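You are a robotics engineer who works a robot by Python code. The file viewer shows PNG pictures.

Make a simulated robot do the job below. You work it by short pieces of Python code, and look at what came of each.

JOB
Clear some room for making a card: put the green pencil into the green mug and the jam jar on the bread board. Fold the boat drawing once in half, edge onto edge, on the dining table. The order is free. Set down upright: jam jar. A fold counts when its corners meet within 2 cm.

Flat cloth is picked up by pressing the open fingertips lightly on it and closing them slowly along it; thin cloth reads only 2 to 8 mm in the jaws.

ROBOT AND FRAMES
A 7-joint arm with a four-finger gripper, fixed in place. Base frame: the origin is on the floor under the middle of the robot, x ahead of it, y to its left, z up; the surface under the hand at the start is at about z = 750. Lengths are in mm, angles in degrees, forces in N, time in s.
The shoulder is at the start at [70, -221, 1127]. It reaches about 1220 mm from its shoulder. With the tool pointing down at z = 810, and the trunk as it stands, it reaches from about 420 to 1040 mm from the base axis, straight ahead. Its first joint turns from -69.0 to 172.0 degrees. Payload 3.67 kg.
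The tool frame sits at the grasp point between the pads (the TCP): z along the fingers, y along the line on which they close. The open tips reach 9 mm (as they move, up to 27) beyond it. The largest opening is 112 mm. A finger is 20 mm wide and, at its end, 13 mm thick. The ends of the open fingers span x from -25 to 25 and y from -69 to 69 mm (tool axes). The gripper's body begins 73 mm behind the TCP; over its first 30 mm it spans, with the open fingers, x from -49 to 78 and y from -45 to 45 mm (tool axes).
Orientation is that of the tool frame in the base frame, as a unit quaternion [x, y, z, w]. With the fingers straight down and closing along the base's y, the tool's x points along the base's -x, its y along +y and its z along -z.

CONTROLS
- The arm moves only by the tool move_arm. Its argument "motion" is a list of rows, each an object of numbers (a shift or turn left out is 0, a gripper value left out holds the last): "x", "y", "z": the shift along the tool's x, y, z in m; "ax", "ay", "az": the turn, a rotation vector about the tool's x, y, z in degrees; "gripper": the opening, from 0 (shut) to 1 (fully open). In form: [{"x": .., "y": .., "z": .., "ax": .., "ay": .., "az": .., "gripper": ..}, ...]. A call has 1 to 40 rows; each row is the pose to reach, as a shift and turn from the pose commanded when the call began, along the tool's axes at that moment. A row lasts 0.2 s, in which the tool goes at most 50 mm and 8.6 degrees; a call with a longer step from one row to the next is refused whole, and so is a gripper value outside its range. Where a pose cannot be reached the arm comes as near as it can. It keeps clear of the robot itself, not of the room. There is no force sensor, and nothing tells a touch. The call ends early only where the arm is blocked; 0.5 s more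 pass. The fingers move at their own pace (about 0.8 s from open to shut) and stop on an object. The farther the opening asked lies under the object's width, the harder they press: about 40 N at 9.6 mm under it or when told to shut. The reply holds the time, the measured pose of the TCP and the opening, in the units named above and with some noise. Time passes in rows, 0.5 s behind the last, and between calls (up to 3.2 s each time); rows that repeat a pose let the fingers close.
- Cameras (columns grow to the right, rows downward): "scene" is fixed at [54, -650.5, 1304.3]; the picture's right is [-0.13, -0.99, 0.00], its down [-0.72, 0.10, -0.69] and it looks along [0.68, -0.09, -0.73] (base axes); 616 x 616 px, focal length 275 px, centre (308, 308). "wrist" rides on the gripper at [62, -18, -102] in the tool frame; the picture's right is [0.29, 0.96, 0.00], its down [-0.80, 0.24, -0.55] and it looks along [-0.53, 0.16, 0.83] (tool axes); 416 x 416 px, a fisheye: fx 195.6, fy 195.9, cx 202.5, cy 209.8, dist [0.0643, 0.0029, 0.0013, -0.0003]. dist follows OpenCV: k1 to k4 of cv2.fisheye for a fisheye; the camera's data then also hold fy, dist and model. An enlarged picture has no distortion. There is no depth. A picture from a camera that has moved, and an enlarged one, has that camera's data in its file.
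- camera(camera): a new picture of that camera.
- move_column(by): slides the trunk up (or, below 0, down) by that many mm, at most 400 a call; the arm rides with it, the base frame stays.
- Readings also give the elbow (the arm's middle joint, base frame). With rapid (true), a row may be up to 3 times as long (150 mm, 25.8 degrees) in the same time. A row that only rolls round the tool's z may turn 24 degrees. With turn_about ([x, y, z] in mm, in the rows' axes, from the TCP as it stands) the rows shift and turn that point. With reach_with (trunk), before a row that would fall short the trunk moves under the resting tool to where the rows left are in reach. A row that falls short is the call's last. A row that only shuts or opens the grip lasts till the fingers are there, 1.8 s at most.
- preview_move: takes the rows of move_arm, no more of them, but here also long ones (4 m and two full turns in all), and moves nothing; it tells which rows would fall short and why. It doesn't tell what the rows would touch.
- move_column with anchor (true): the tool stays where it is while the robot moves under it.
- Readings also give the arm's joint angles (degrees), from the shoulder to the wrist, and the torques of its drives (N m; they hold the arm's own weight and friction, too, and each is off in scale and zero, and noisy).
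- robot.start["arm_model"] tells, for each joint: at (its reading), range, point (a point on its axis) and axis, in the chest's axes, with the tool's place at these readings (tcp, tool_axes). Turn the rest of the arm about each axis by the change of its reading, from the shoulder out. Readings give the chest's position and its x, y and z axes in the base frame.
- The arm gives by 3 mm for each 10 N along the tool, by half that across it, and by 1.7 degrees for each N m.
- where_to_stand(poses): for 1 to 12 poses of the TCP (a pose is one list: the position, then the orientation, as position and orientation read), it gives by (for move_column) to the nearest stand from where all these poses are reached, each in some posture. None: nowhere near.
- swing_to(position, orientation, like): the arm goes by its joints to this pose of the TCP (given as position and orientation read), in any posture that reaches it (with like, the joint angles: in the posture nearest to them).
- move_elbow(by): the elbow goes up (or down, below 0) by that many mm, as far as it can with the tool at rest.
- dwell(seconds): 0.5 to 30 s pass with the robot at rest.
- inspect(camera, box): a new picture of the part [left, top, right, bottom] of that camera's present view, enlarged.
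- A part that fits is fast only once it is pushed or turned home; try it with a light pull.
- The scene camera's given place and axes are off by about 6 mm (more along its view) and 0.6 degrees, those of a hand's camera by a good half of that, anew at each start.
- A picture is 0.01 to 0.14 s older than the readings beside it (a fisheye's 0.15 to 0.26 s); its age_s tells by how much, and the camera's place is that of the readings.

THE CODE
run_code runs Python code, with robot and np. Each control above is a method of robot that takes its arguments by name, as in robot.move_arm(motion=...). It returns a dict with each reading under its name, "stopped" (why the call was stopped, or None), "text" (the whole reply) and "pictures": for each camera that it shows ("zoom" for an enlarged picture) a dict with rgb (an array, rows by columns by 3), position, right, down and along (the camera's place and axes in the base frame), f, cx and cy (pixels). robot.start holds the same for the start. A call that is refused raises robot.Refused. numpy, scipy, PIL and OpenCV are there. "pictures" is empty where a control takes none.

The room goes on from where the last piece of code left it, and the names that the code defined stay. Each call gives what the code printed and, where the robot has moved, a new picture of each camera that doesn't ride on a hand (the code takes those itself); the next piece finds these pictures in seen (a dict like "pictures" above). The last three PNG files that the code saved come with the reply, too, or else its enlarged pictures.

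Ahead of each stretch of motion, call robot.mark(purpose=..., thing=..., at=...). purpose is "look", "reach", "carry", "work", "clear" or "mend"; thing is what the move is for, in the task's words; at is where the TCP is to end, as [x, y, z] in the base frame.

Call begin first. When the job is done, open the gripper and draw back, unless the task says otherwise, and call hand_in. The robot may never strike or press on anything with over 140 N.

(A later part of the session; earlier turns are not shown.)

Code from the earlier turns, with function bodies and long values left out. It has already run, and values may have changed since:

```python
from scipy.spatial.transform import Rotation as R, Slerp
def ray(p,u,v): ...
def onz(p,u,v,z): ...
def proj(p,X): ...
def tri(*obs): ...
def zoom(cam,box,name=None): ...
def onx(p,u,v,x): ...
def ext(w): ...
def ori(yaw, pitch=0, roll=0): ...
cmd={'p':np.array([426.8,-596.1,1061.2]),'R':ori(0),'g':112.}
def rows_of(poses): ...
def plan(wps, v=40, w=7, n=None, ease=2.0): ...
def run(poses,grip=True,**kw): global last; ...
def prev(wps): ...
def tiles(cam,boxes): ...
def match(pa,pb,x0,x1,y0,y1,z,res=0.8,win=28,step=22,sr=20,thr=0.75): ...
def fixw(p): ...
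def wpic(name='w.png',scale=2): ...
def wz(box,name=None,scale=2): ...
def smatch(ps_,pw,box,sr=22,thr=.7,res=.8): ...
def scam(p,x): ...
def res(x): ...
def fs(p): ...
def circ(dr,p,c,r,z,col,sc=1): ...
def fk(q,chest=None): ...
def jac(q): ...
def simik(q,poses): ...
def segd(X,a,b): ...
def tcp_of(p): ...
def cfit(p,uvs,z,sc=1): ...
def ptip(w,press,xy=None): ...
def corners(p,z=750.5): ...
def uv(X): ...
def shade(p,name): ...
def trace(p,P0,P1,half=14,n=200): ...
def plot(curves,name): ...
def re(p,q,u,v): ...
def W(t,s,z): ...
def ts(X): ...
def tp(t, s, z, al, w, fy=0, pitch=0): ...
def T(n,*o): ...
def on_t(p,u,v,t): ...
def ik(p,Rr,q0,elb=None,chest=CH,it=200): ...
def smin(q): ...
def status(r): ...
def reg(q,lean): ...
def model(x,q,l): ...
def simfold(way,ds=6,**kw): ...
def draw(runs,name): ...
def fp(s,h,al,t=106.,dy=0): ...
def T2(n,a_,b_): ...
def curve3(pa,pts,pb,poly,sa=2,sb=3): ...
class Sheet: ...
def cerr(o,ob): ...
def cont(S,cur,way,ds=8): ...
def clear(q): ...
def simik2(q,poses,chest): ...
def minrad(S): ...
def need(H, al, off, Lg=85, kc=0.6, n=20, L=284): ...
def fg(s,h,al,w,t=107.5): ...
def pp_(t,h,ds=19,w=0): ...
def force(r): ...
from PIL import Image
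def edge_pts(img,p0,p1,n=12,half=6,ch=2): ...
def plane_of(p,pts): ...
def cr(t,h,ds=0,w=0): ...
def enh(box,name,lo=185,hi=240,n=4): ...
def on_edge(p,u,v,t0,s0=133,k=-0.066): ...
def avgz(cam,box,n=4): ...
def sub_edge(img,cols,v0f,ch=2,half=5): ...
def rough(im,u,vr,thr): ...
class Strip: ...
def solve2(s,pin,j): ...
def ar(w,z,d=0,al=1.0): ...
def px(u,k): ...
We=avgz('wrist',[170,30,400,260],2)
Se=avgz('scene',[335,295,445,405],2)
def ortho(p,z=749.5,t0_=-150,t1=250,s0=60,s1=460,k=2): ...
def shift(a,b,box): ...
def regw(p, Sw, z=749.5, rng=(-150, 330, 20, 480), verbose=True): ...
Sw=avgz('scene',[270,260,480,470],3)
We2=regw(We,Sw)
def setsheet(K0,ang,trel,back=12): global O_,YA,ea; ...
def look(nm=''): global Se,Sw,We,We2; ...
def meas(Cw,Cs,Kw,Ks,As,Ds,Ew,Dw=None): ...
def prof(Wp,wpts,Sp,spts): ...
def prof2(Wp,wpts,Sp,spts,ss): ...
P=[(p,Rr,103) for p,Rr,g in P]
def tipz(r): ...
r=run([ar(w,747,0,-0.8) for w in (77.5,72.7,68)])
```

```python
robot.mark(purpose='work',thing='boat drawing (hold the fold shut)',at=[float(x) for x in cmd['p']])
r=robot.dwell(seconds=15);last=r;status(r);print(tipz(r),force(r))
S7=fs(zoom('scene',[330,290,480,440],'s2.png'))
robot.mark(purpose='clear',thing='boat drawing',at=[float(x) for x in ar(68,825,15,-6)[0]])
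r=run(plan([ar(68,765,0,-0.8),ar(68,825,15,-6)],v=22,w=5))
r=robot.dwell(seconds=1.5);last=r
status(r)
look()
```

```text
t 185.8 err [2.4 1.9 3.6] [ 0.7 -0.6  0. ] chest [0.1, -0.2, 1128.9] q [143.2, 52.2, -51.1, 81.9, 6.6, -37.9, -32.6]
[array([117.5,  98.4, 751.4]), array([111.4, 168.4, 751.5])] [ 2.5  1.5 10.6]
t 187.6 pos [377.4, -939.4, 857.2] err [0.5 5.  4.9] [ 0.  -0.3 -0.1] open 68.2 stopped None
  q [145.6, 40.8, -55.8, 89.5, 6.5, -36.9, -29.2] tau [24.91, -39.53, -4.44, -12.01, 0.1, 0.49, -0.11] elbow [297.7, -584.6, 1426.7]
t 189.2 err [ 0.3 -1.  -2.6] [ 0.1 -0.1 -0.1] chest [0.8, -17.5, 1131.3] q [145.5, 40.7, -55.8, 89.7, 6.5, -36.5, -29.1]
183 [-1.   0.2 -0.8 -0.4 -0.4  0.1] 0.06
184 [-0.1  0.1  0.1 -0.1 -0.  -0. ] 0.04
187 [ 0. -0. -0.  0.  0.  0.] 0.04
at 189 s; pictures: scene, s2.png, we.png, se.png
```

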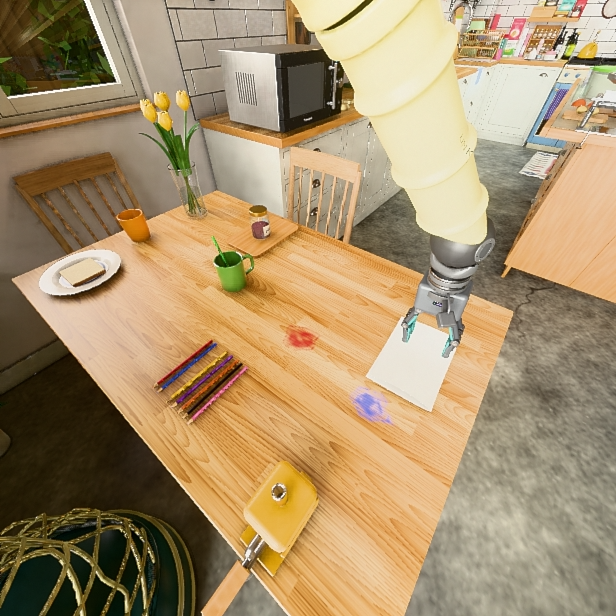

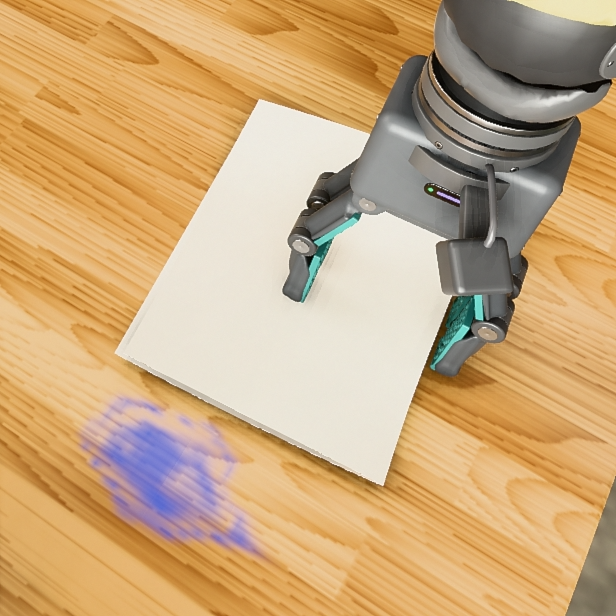

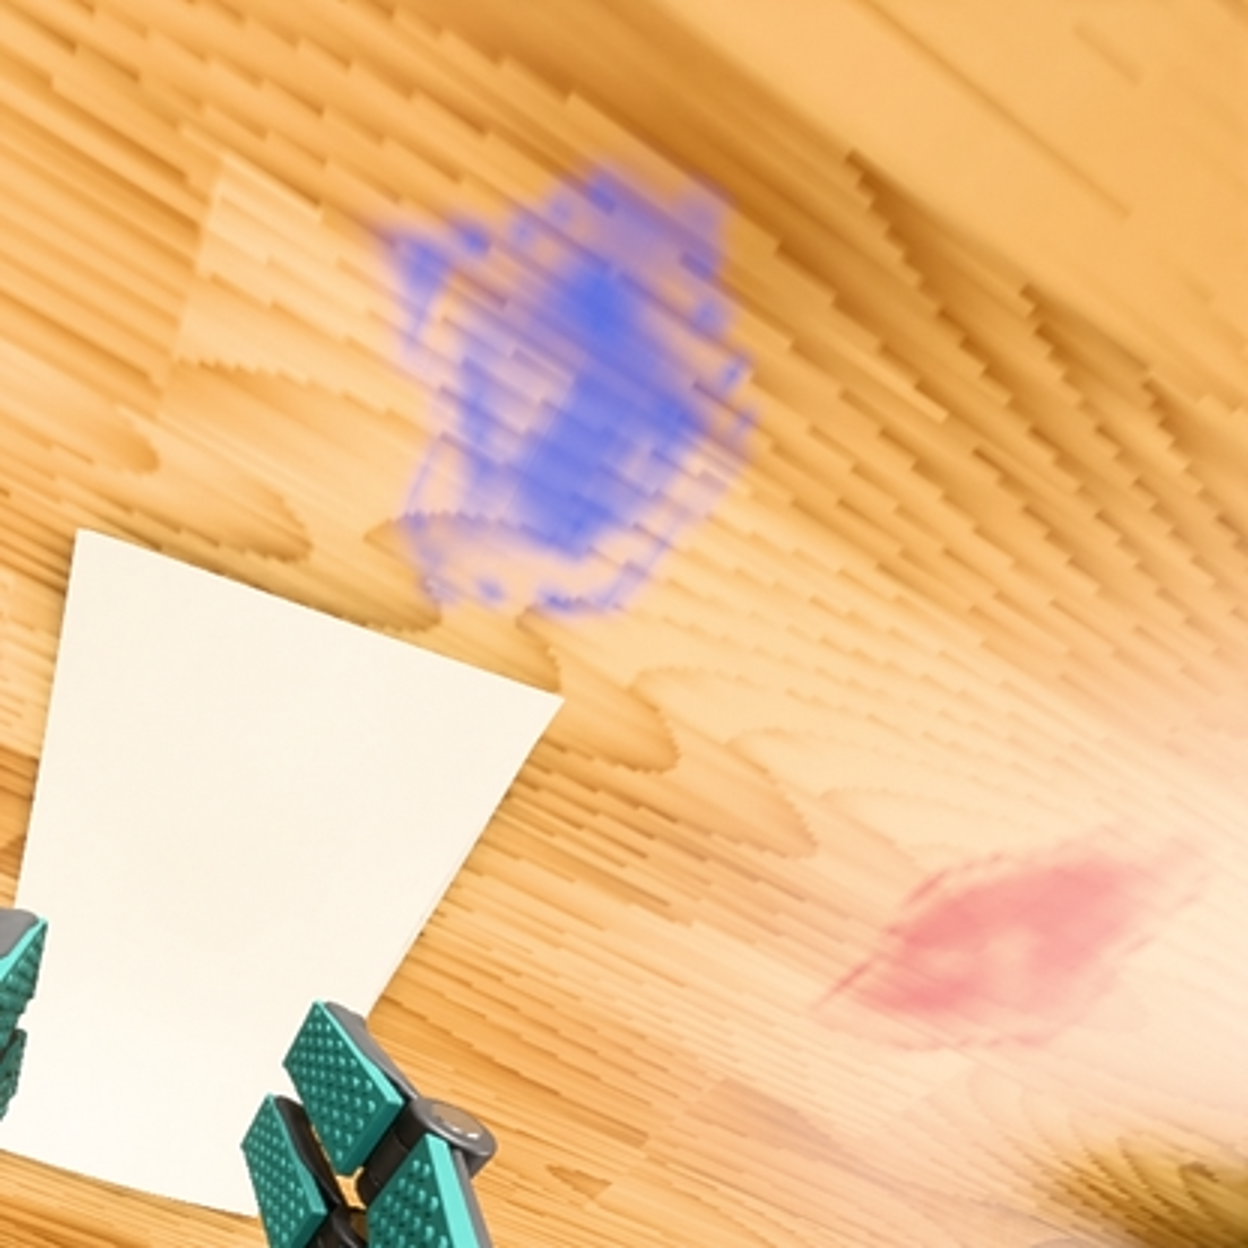

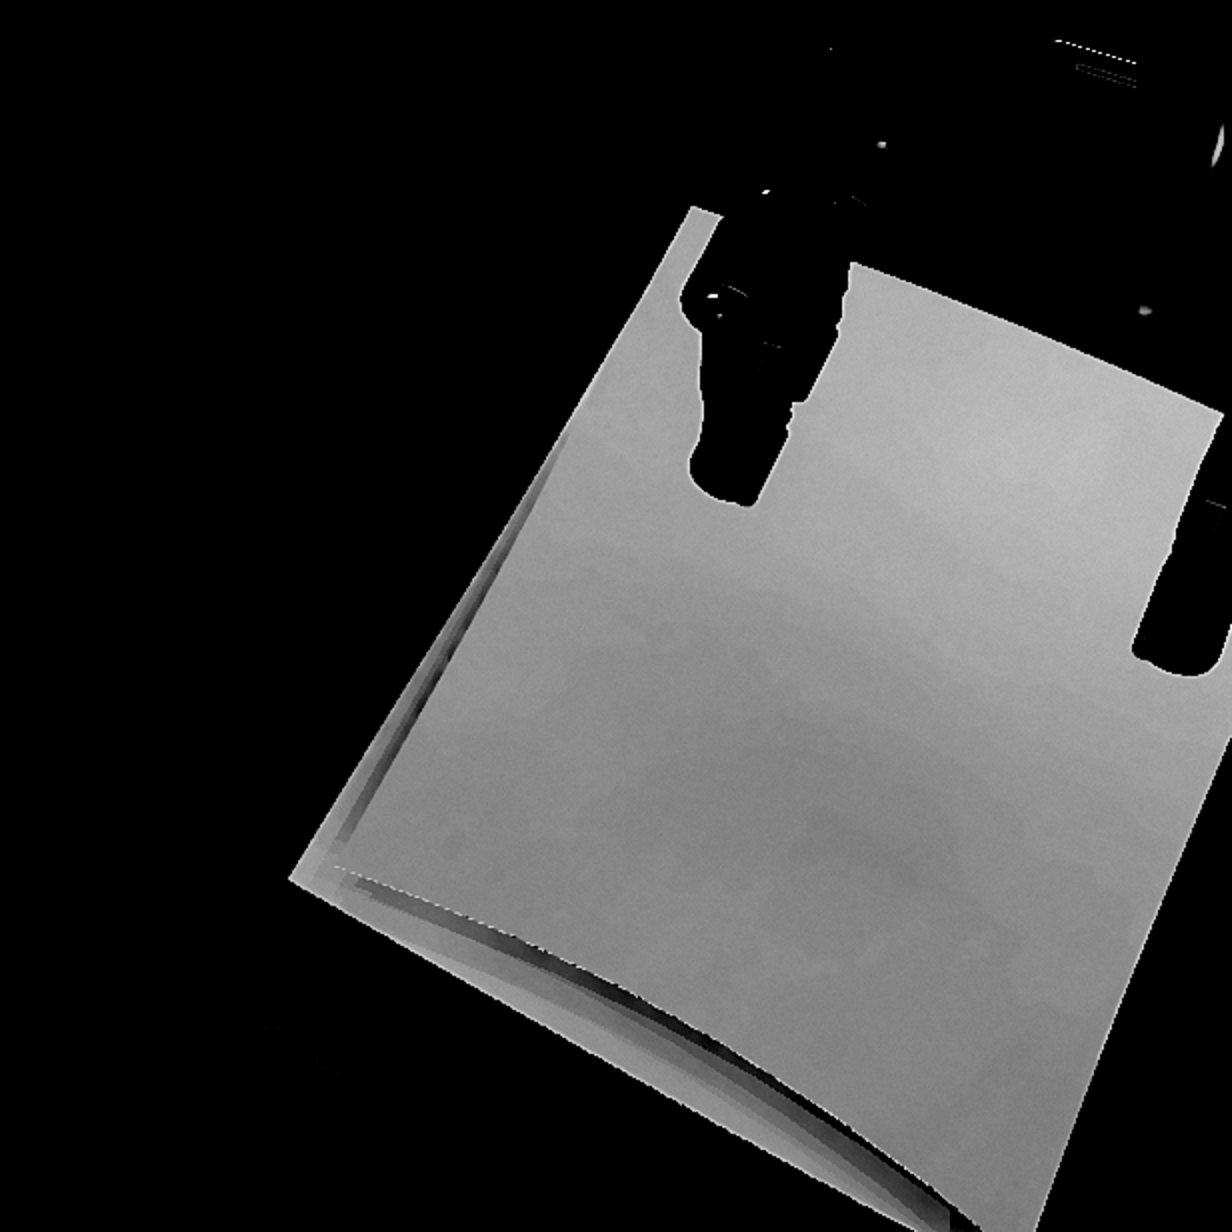

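```python
Tc=T('C',(We2,px(564,3),px(699,3)),(Se,px(333,2),px(866,2)))
Aq=ts(onz(Se,px(289,2),px(879,2),750.2));print('A',Aq,'gape',ts(Tc)-Aq,np.linalg.norm(ts(Tc)-Aq).round(1))
for z in (755,760,770,780): print('D at',z,ts(onz(Se,px(693,2),px(206,2),z)).round(1))
E12=enh([355,308,465,418],'e2.png',200,245,n=3)
Wq=regw(avgz('wrist',[130,20,400,290],2),Sw,verbose=False)
Image.fromarray(Wq['rgb'].astype(np.uint8)).resize((1248,1248),Image.BICUBIC).save('we.png')
Wr=wz([200,170,340,310],'wb.png',3)
```

```text
C [  1.5 211.7 770.6] [0.2, 0.2]
A [  5.7 220.1 750.2] gape [-4.2 -8.4 20.4] 22.5
D at 755 [217.4 232.7 755. ]
D at 760 [212.5 231.8 760. ]
D at 770 [202.7 229.9 770. ]
D at 780 [193.  228.1 780. ]
at 189 s; pictures: e2.png, we.png, wb.png
```

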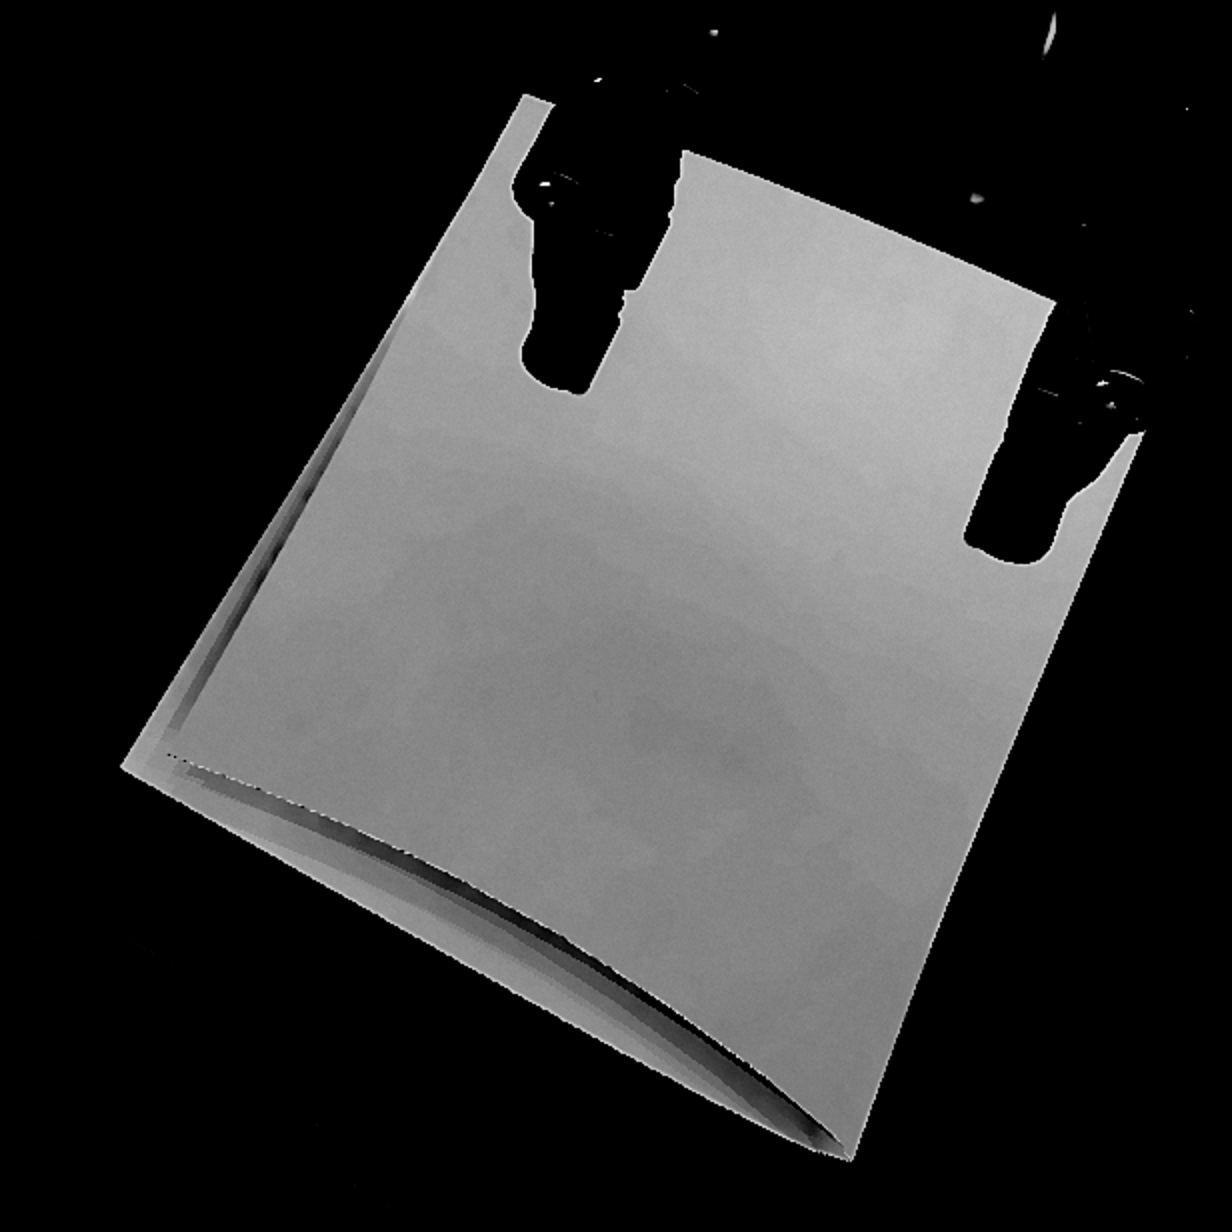

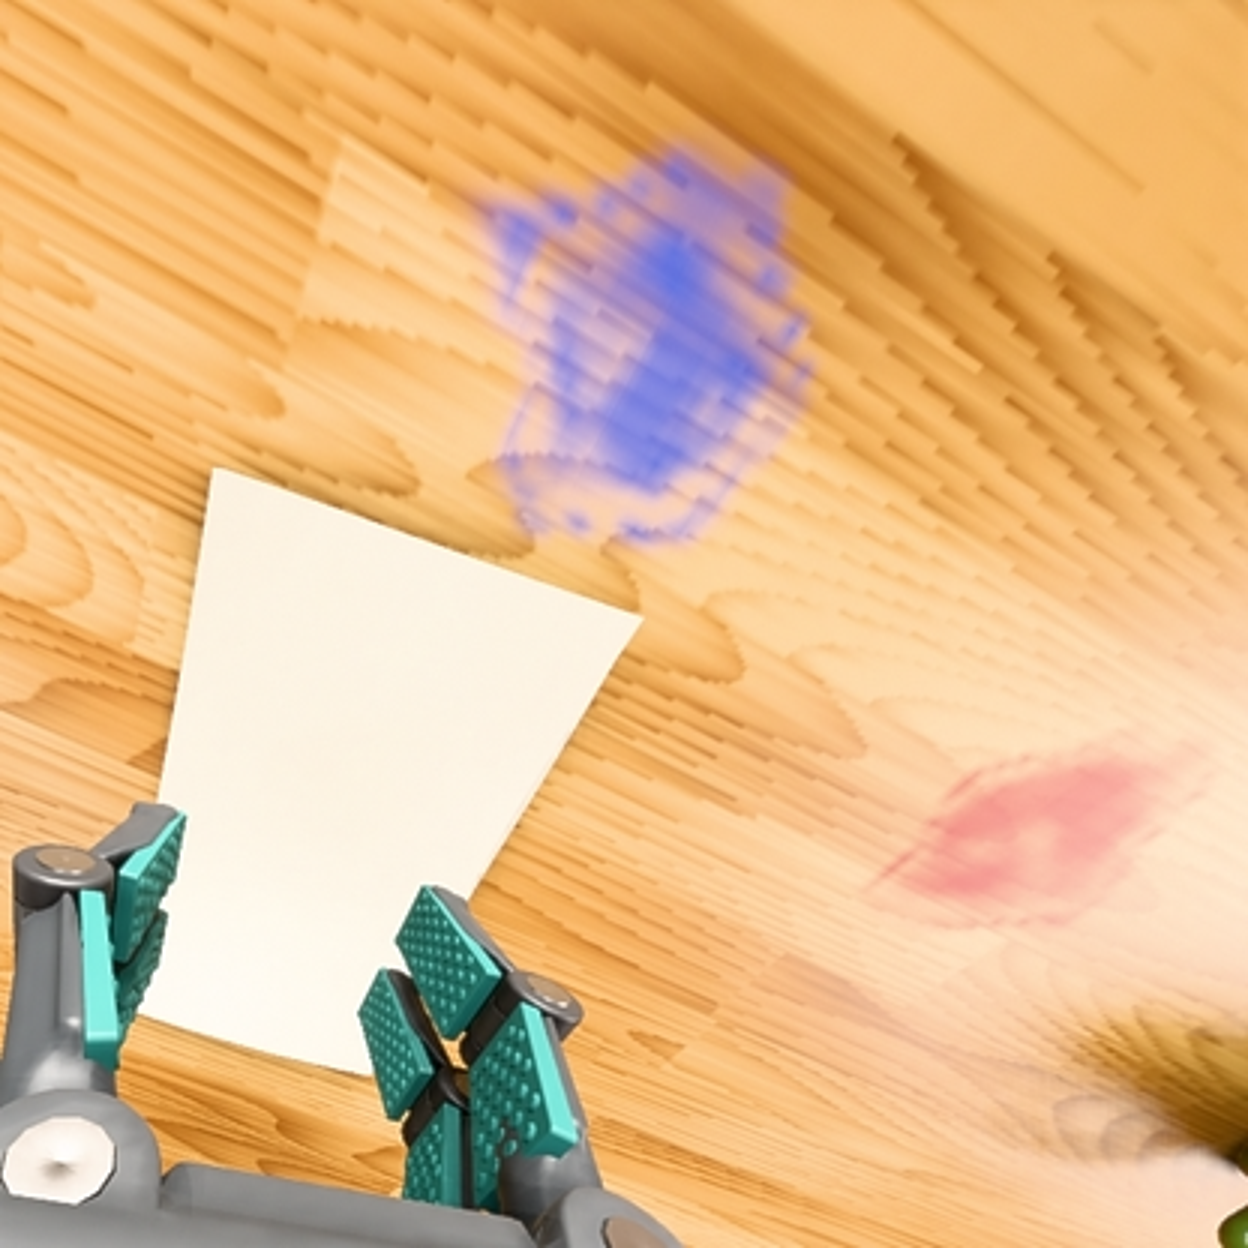

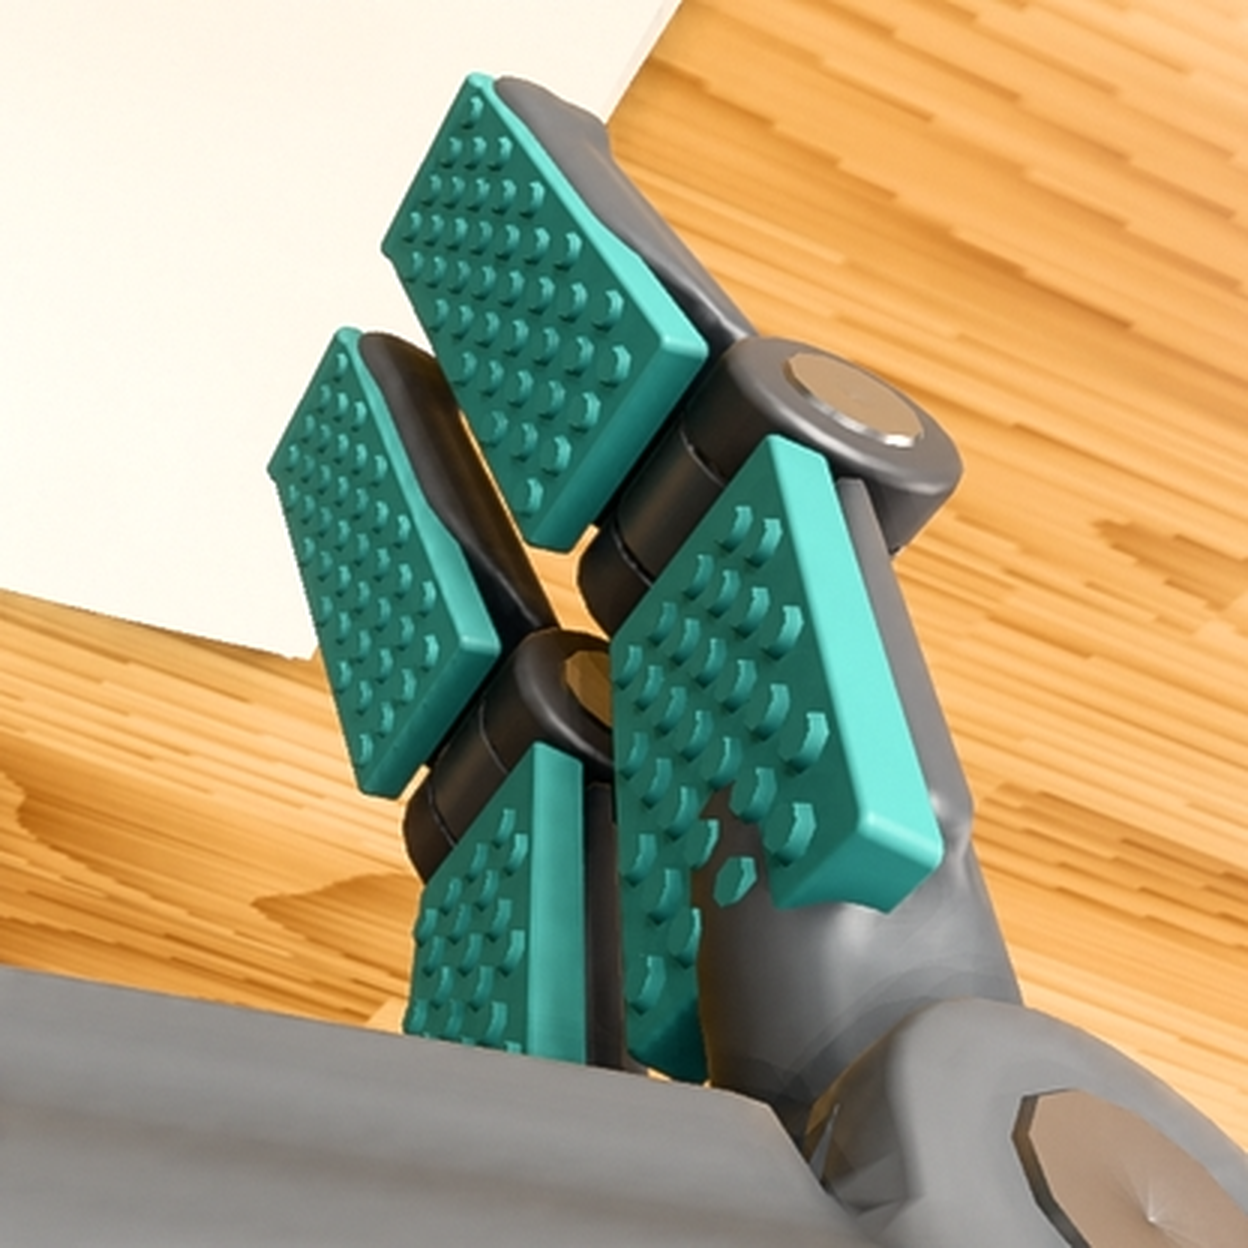

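```python
def samepose(p,ref0,ref1):
    # give a wrist picture the same correction that took ref0 to ref1
    M0=np.array([ref0['right'],ref0['down'],ref0['along']]);M1=np.array([ref1['right'],ref1['down'],ref1['along']]);Q=M1.T@M0
    p=dict(p);p['position']=np.array(p['position'])+np.array(ref1['position'])-np.array(ref0['position'])
    for k in ('right','down','along'): p[k]=Q@np.array(p[k])
    return p
Wf=samepose(avgz('wrist',[215,225,265,275],3),We,We2)
a=Wf['rgb'];Image.fromarray(a.astype(np.uint8)).resize((1248,1248),Image.BICUBIC).save('wb.png')
Wr2=samepose(Wr,We,We2)
T('D?',(Wr2,px(290,3),px(659,3)),(Se,px(693,2),px(206,2)))
T('D??',(Wr2,px(316,3),px(657,3)),(Se,px(693,2),px(206,2)))
print('B',ts(onz(Wr2,px(316,3),px(657,3),750.2)),ts(onz(Wr2,px(290,3),px(659,3),750.2)))
Tk=T('crease near',(Wq,px(213,3),px(466,3)),(E12,px(852,2),px(1160,2)))
print('crease',[ts(onz(E12,px(u,2),px(v,2),756)).round(1) for u,v in ((852,1160),(1143,434))])
```

```text
D? [215.3 232.4 757.8] [0.5, 0.5]
D?? [202.7 229.9 770.2] [0.2, 0.2]
B [219.7 240.8 750.2] [222.5 236.7 750.2]
crease near [ 13.6  76.4 756.9] [0.2, 0.2]
crease [array([ 14.2,  76.1, 756. ]), array([207. ,  85.7, 756. ])]
at 189 s; pictures: wb.png
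```

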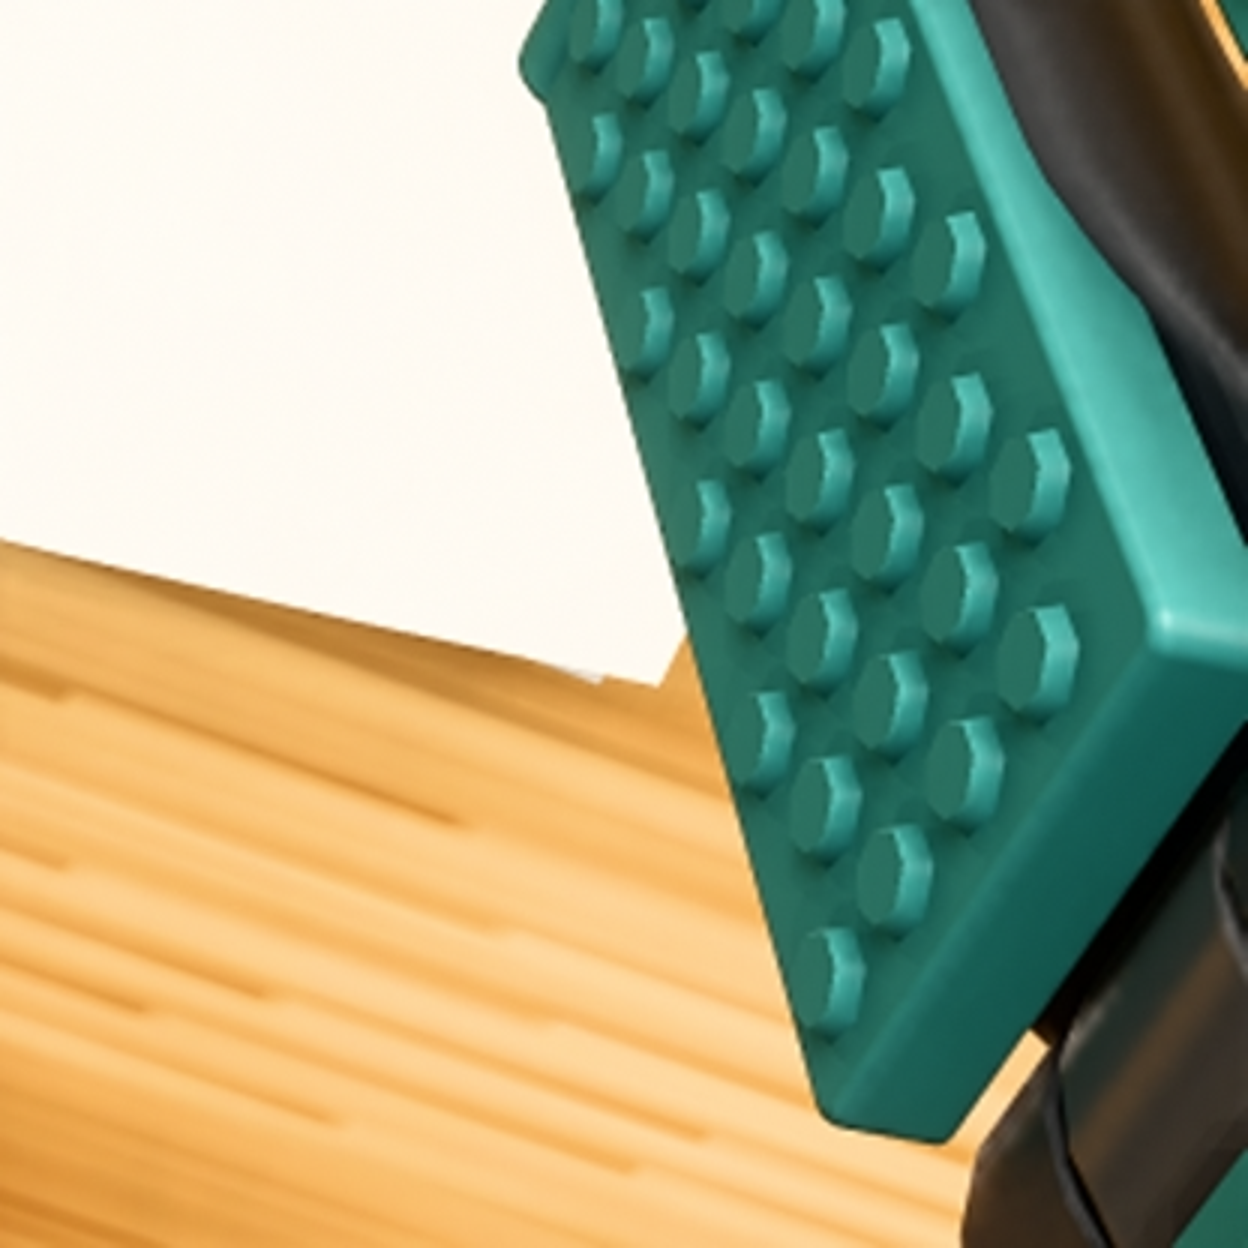

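```python
setsheet((13.6,76.4),2.9,78,back=15)
robot.mark(purpose='work',thing='boat drawing (stroke the fold shut)',at=[float(x) for x in ar(68,747,0,-0.8)[0]])
P=plan([ar(103,785,0,0),ar(103,749,0,-0.2)],v=16,w=5)
P=[(p,Rr,103) for p,Rr,g in P]+[ar(w,np.interp(w,[82,100],[747,748]),0,-0.6) for w in np.arange(99.5,67,-3.5)]
r=run(P)
status(r);print(tipz(r),force(r))
S6=fs(zoom('scene',[340,300,490,450],'s2.png'))
W6=wpic('w.png')
```

```text
t 193.2 pos [328.8, -962.1, 775.0] err [1.4 0.7 3.8] [ 0.4 -0.6  0.2] open 69.6 stopped None
  q [147.0, 53.1, -55.4, 83.8, 6.8, -36.6, -33.5] tau [16.27, -37.77, -4.55, -10.36, -0.11, 0.87, -0.07] elbow [244.9, -656.2, 1359.0]
t 193.2 err [1.4 0.7 3.8] [ 0.4 -0.6  0.2] chest [-0.2, 1.6, 1130.0] q [147.0, 53.1, -55.4, 83.8, 6.8, -36.6, -33.5]
[array([ 93. ,  66.4, 751.4]), array([ 89.2, 135.9, 751.5])] [2.9 1.6 8.6]
at 193 s; pictures: scene, s2.png, w.png
```

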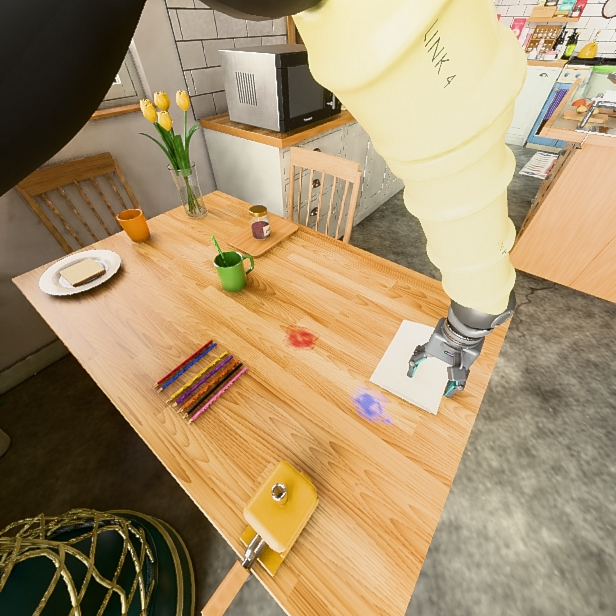

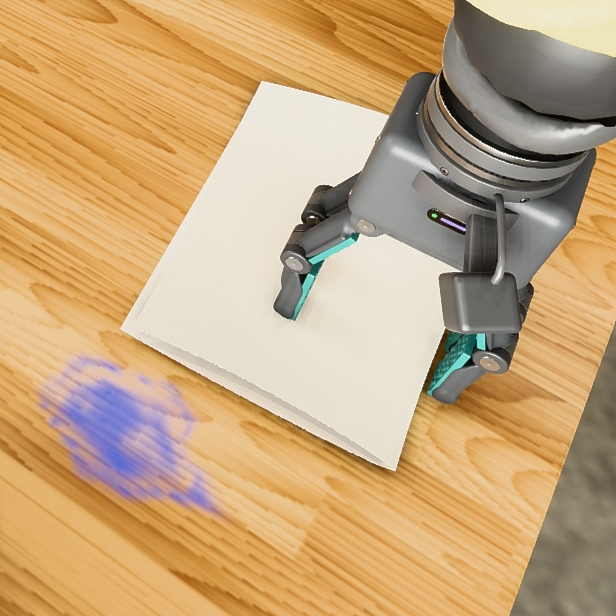

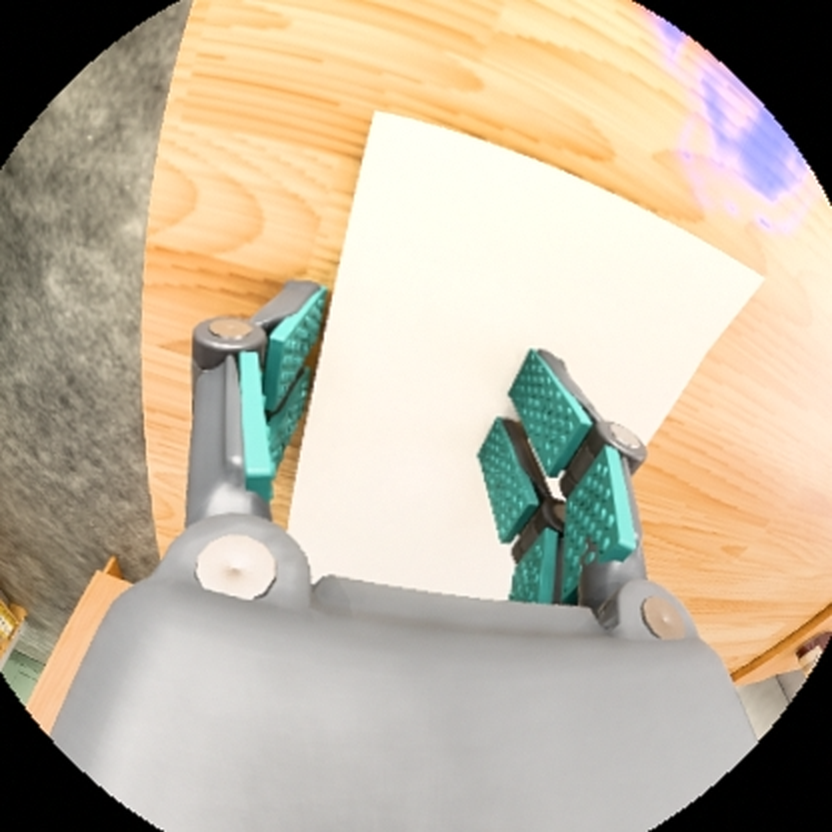

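```python
robot.mark(purpose='work',thing='boat drawing (stroke the fold shut)',at=[float(x) for x in ar(40,746.5,0,-0.8)[0]])
r=run([ar(w,746.5,0,-0.8) for w in np.arange(64,39,-4.)])
status(r);print(tipz(r),force(r))
S6=fs(zoom('scene',[340,300,490,450],'s2.png'))
W6=wpic('w.png')
```

```text
t 195.3 pos [321.7, -970.0, 780.3] err [3.6 3.1 6.7] [ 1.1 -1.2  0.1] open 43.6 stopped None
  q [148.3, 54.1, -56.6, 82.2, 6.9, -38.2, -34.5] tau [12.75, -34.89, -4.27, -7.97, -0.36, 0.85, -0.14] elbow [235.6, -663.5, 1359.0]
t 195.3 err [3.6 3.1 6.7] [ 1.1 -1.2  0.1] chest [0.3, 1.6, 1128.6] q [148.3, 54.1, -56.6, 82.2, 6.9, -38.2, -34.5]
[array([ 92.8,  69.1, 753.4]), array([ 90.5, 112.6, 754. ])] [ 3.7  0.9 14.8]
at 195 s; pictures: scene, s2.png, w.png
```

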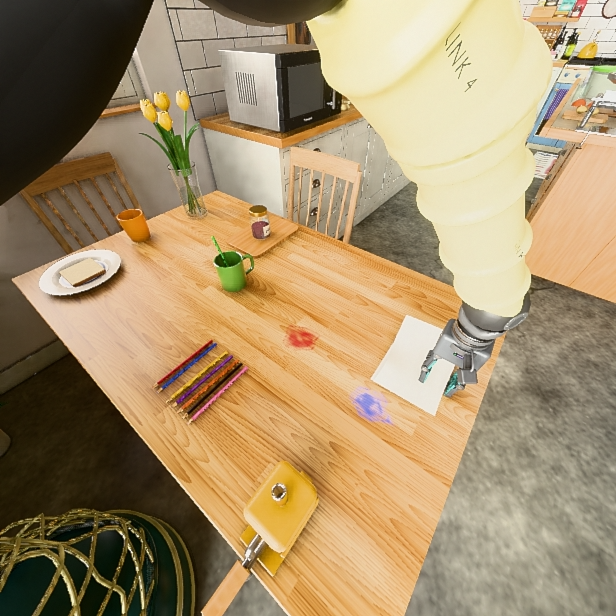

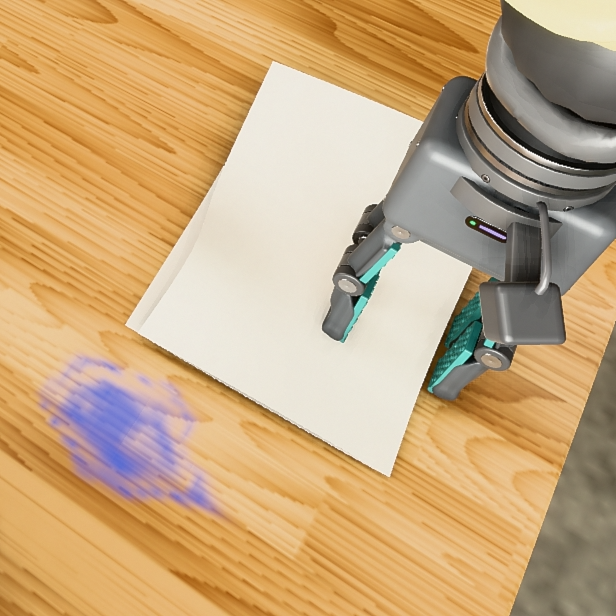

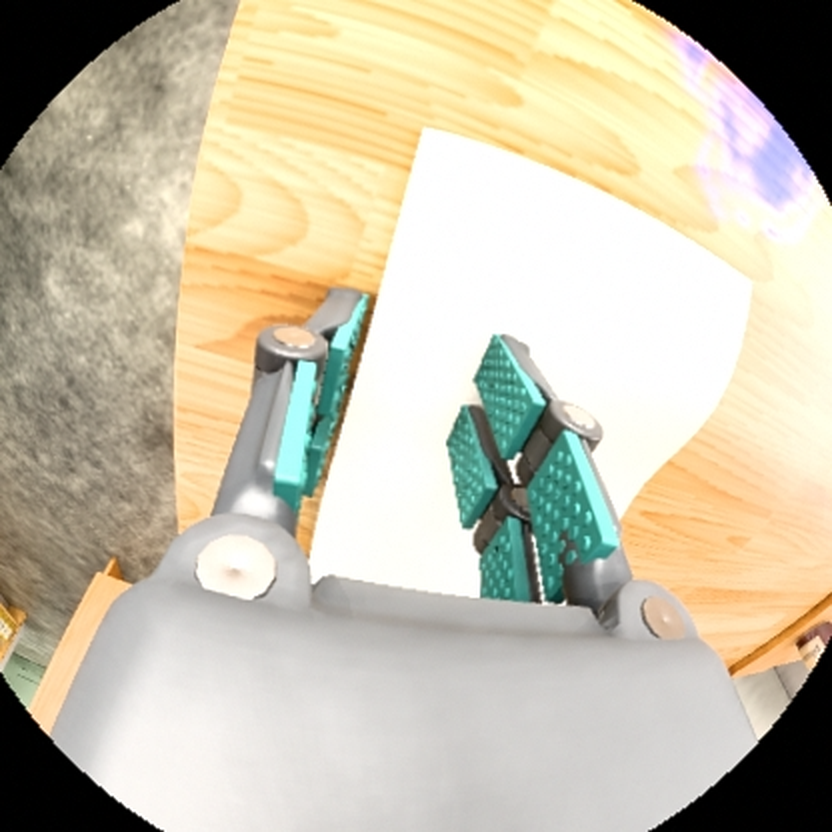

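```python
robot.mark(purpose='work',thing='boat drawing (hold the fold shut)',at=[float(x) for x in ar(49,747,0,-0.8)[0]])
r=run([ar(w,747,0,-0.8) for w in (45,49)])
r=robot.dwell(seconds=12);last=r;status(r);print(tipz(r),force(r))
S7=fs(zoom('scene',[340,300,490,450],'s2.png'))
robot.mark(purpose='clear',thing='boat drawing',at=[float(x) for x in ar(70,835,55,-8)[0]])
r=run(plan([ar(49,768,0,-0.8),ar(70,835,55,-8)],v=22,w=5))
r=robot.dwell(seconds=1.5);last=r
status(r)
def look(box=[355,308,470,423]):
    global We,Se,Sw,We2
    We=avgz('wrist',[130,20,400,290],2);Se=avgz('scene',box,3);Sw=avgz('scene',[270,260,490,480],2)
    We2=regw(We,Sw)
    Image.fromarray(We['rgb'].astype(np.uint8)).resize((1248,1248),Image.BICUBIC).save('we.png')
    g=Se['rgb'].mean(2);Image.fromarray(np.clip((g-200)/45*255,0,255).astype(np.uint8)).resize((1232,1232),Image.BICUBIC).save('se.png')
look()
```

```text
t 196.3 pos [322.2, -969.5, 777.4] err [1.1 0.3 3.8] [ 0.4 -0.6 -0.1] open 49.0 stopped None
  q [147.2, 53.6, -56.1, 82.7, 6.7, -37.3, -33.8] tau [16.3, -38.29, -2.06, -9.67, 0.1, 0.55, -0.1] elbow [239.8, -656.9, 1357.9]
t 208.3 err [1.2 0.4 3.9] [ 0.4 -0.5  0.1] chest [-0.8, -0.1, 1129.4] q [147.2, 53.5, -56.1, 82.8, 6.6, -37.3, -33.8]
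[array([ 92.9,  66.8, 751.3]), array([ 90.3, 115.7, 751.1])] [ 0.4  1.1 11.6]
t 210.7 pos [368.4, -923.6, 856.0] err [ 1.3 -4.9 -7.1] [ 0.4 -0.  -0.1] open 69.3 stopped None
  q [144.5, 38.8, -56.4, 92.5, 7.0, -34.9, -27.1] tau [25.58, -37.8, -5.33, -13.37, 0.22, 0.16, -0.14] elbow [313.3, -571.9, 1431.4]
t 212.2 err [ 0.7 -0.7 -2.7] [ 0.2  0.1 -0.1] chest [0.7, -2.0, 1128.9] q [144.5, 39.0, -56.4, 92.2, 7.0, -35.2, -27.2]
228 [ 0.6  7.8  6.5 -2.  -0.3  0.3] 0.1
266 [-0.  -0.  -0.1  0.1 -0.   0. ] 0.04
264 [ 0.  0.  0. -0.  0.  0.] 0.03
at 212 s; pictures: scene, s2.png, we.png, se.png
```

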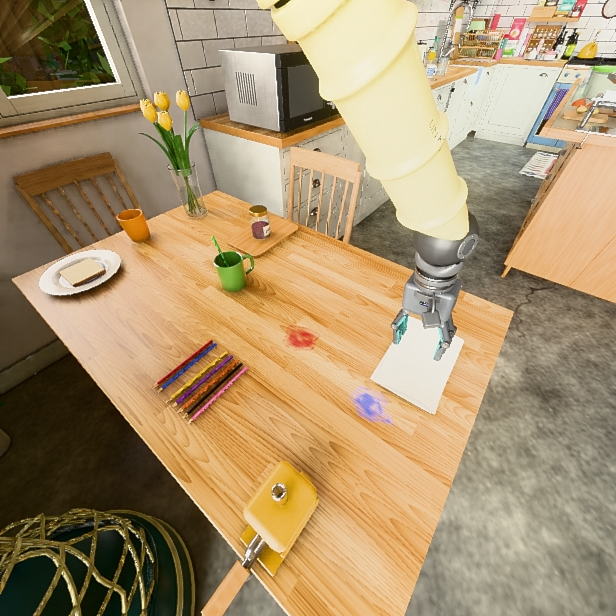

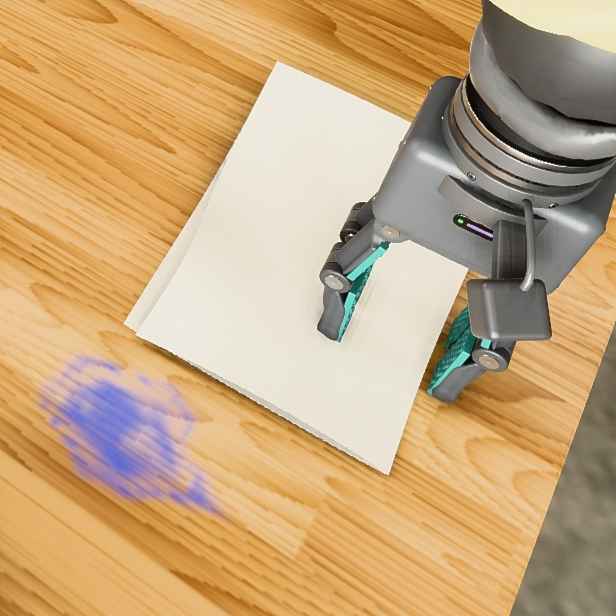

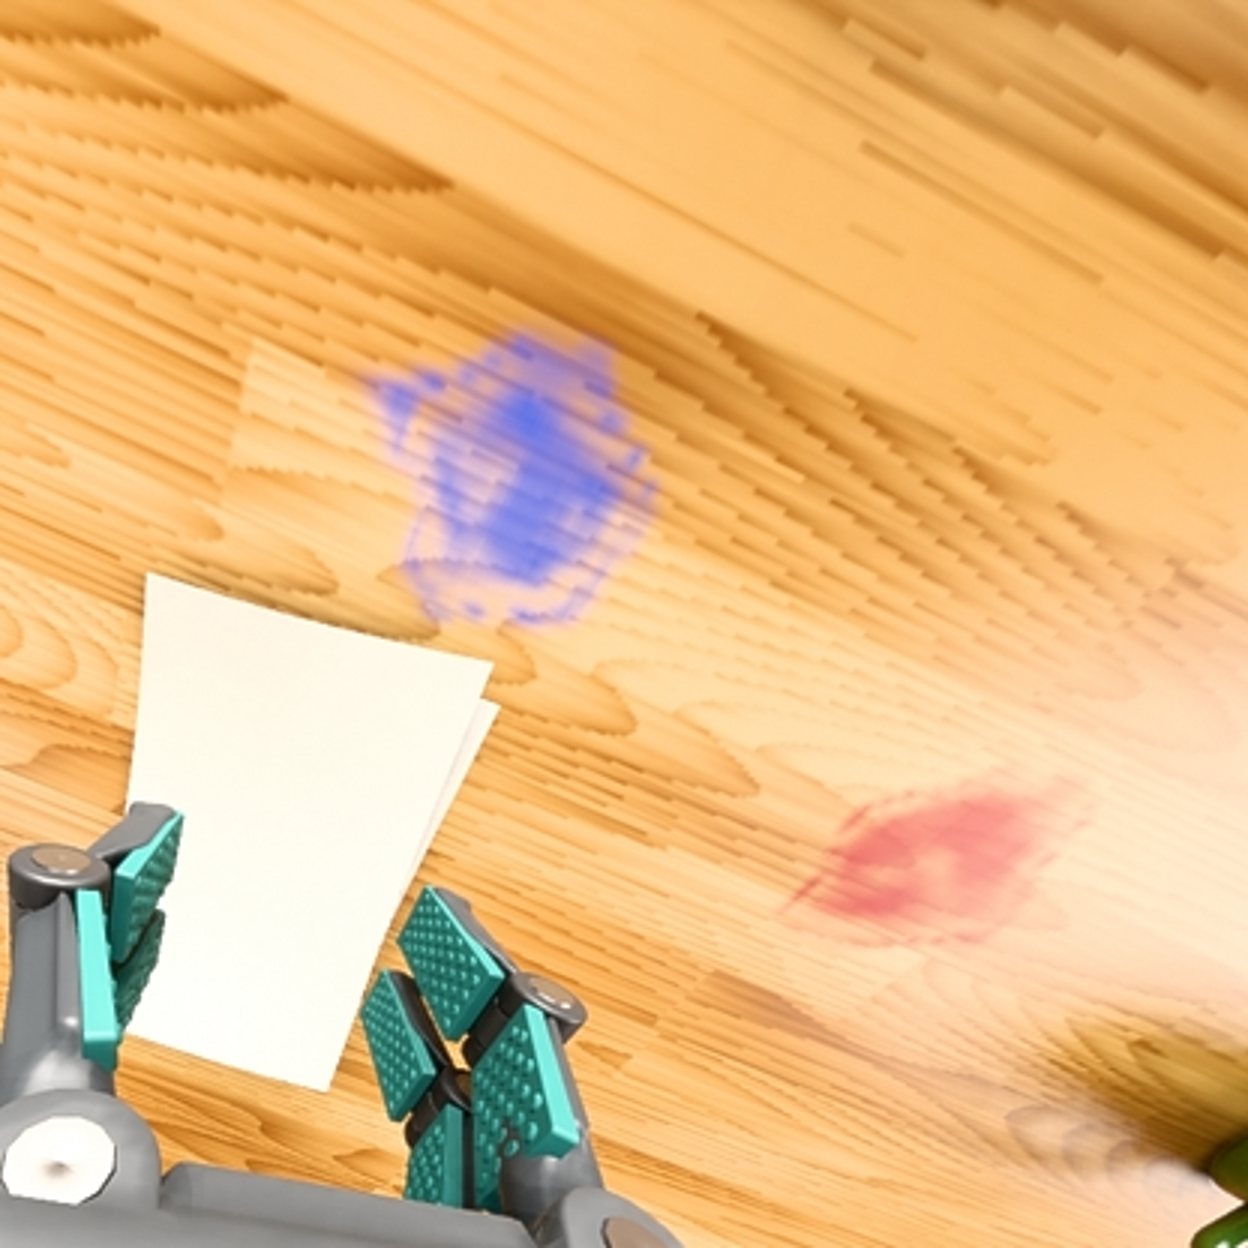

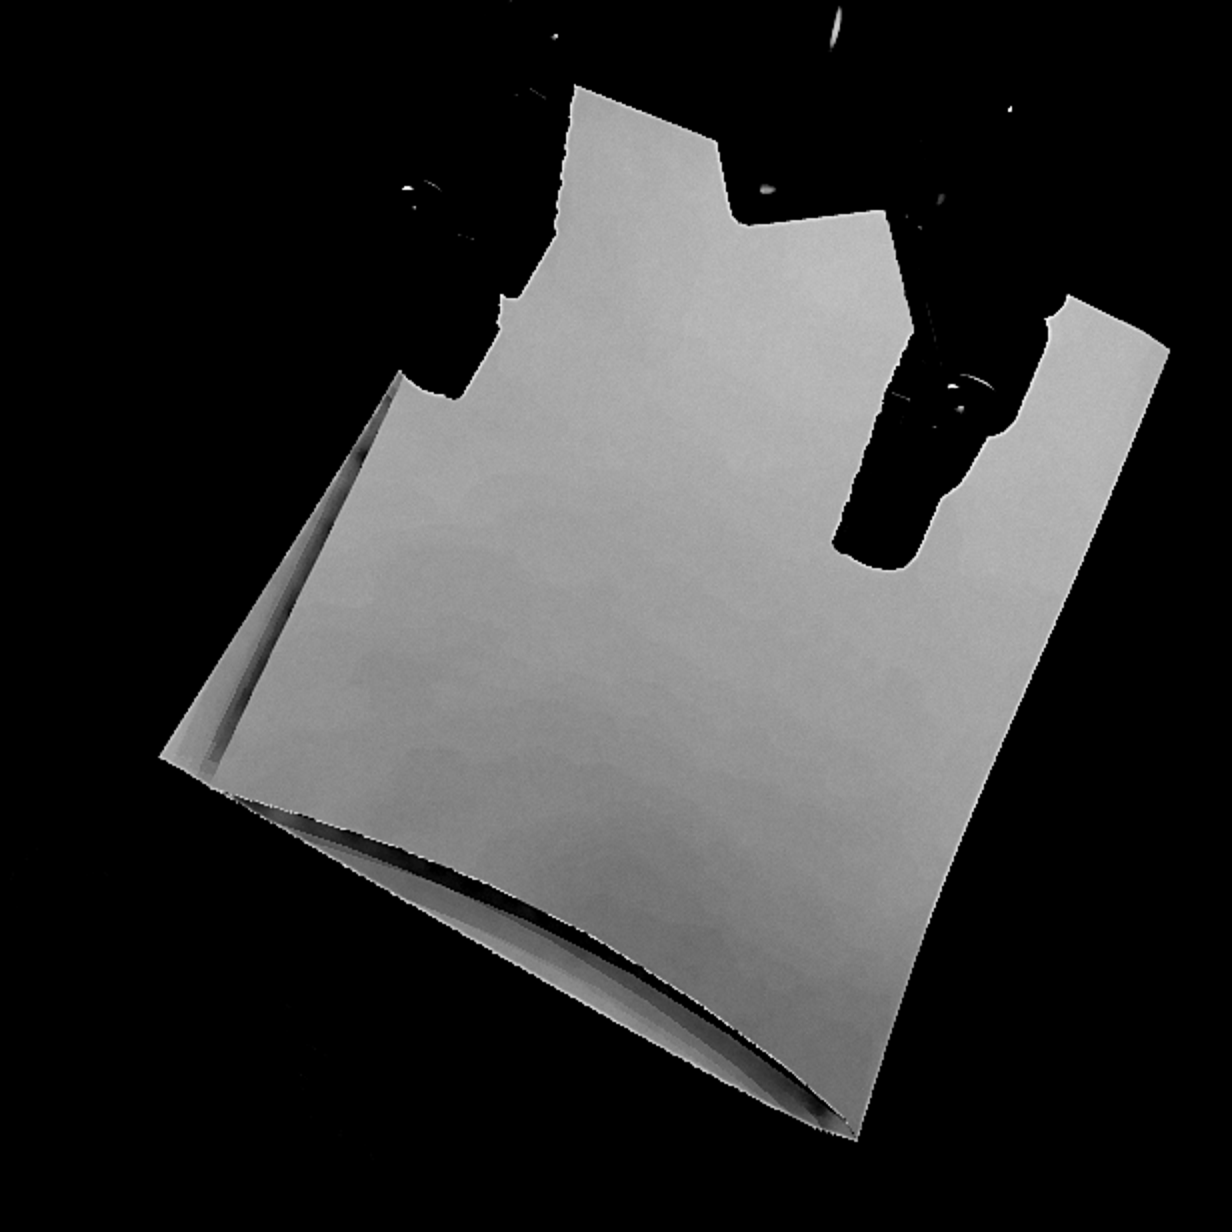

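```python
Wn2=samepose(avgz('wrist',[262,75,322,135],3),We,We2);Image.fromarray(Wn2['rgb'].astype(np.uint8)).resize((1248,1248),Image.BICUBIC).save('wb.png')
Sn=avgz('scene',[364,366,394,396],4);g=Sn['rgb'].mean(2);Image.fromarray(np.clip((g-170)/75*255,0,255).astype(np.uint8)).resize((1232,1232),Image.BICUBIC).save('sb.png')
Wf=samepose(avgz('wrist',[195,210,255,270],3),We,We2);Image.fromarray(Wf['rgb'].astype(np.uint8)).resize((1248,1248),Image.BICUBIC).save('wf.png')
Tc=T('C',(We2,px(494,3),px(662,3)),(Se,px(210,2),px(788,2)))
Ta=T('A',(We2,px(499,3),px(706,3)),(Se,px(159,2),px(757,2)))
print(ts(Tc)-ts(Ta),np.linalg.norm(Tc-Ta))
Tk=T('crease near',(We2,px(147,3),px(572,3)),(Se,px(857,2),px(1141,2)))
```

```text
C [ -2.4 197.  766. ] [0.4, 0.4]
A [  7.2 210.7 749.3] [0.2, 0.2]
[ -9.6 -13.7  16.8] 23.68312046209083
crease near [ 13.6  67.8 755.1] [0.2, 0.2]
at 212 s; pictures: wb.png, sb.png, wf.png
```

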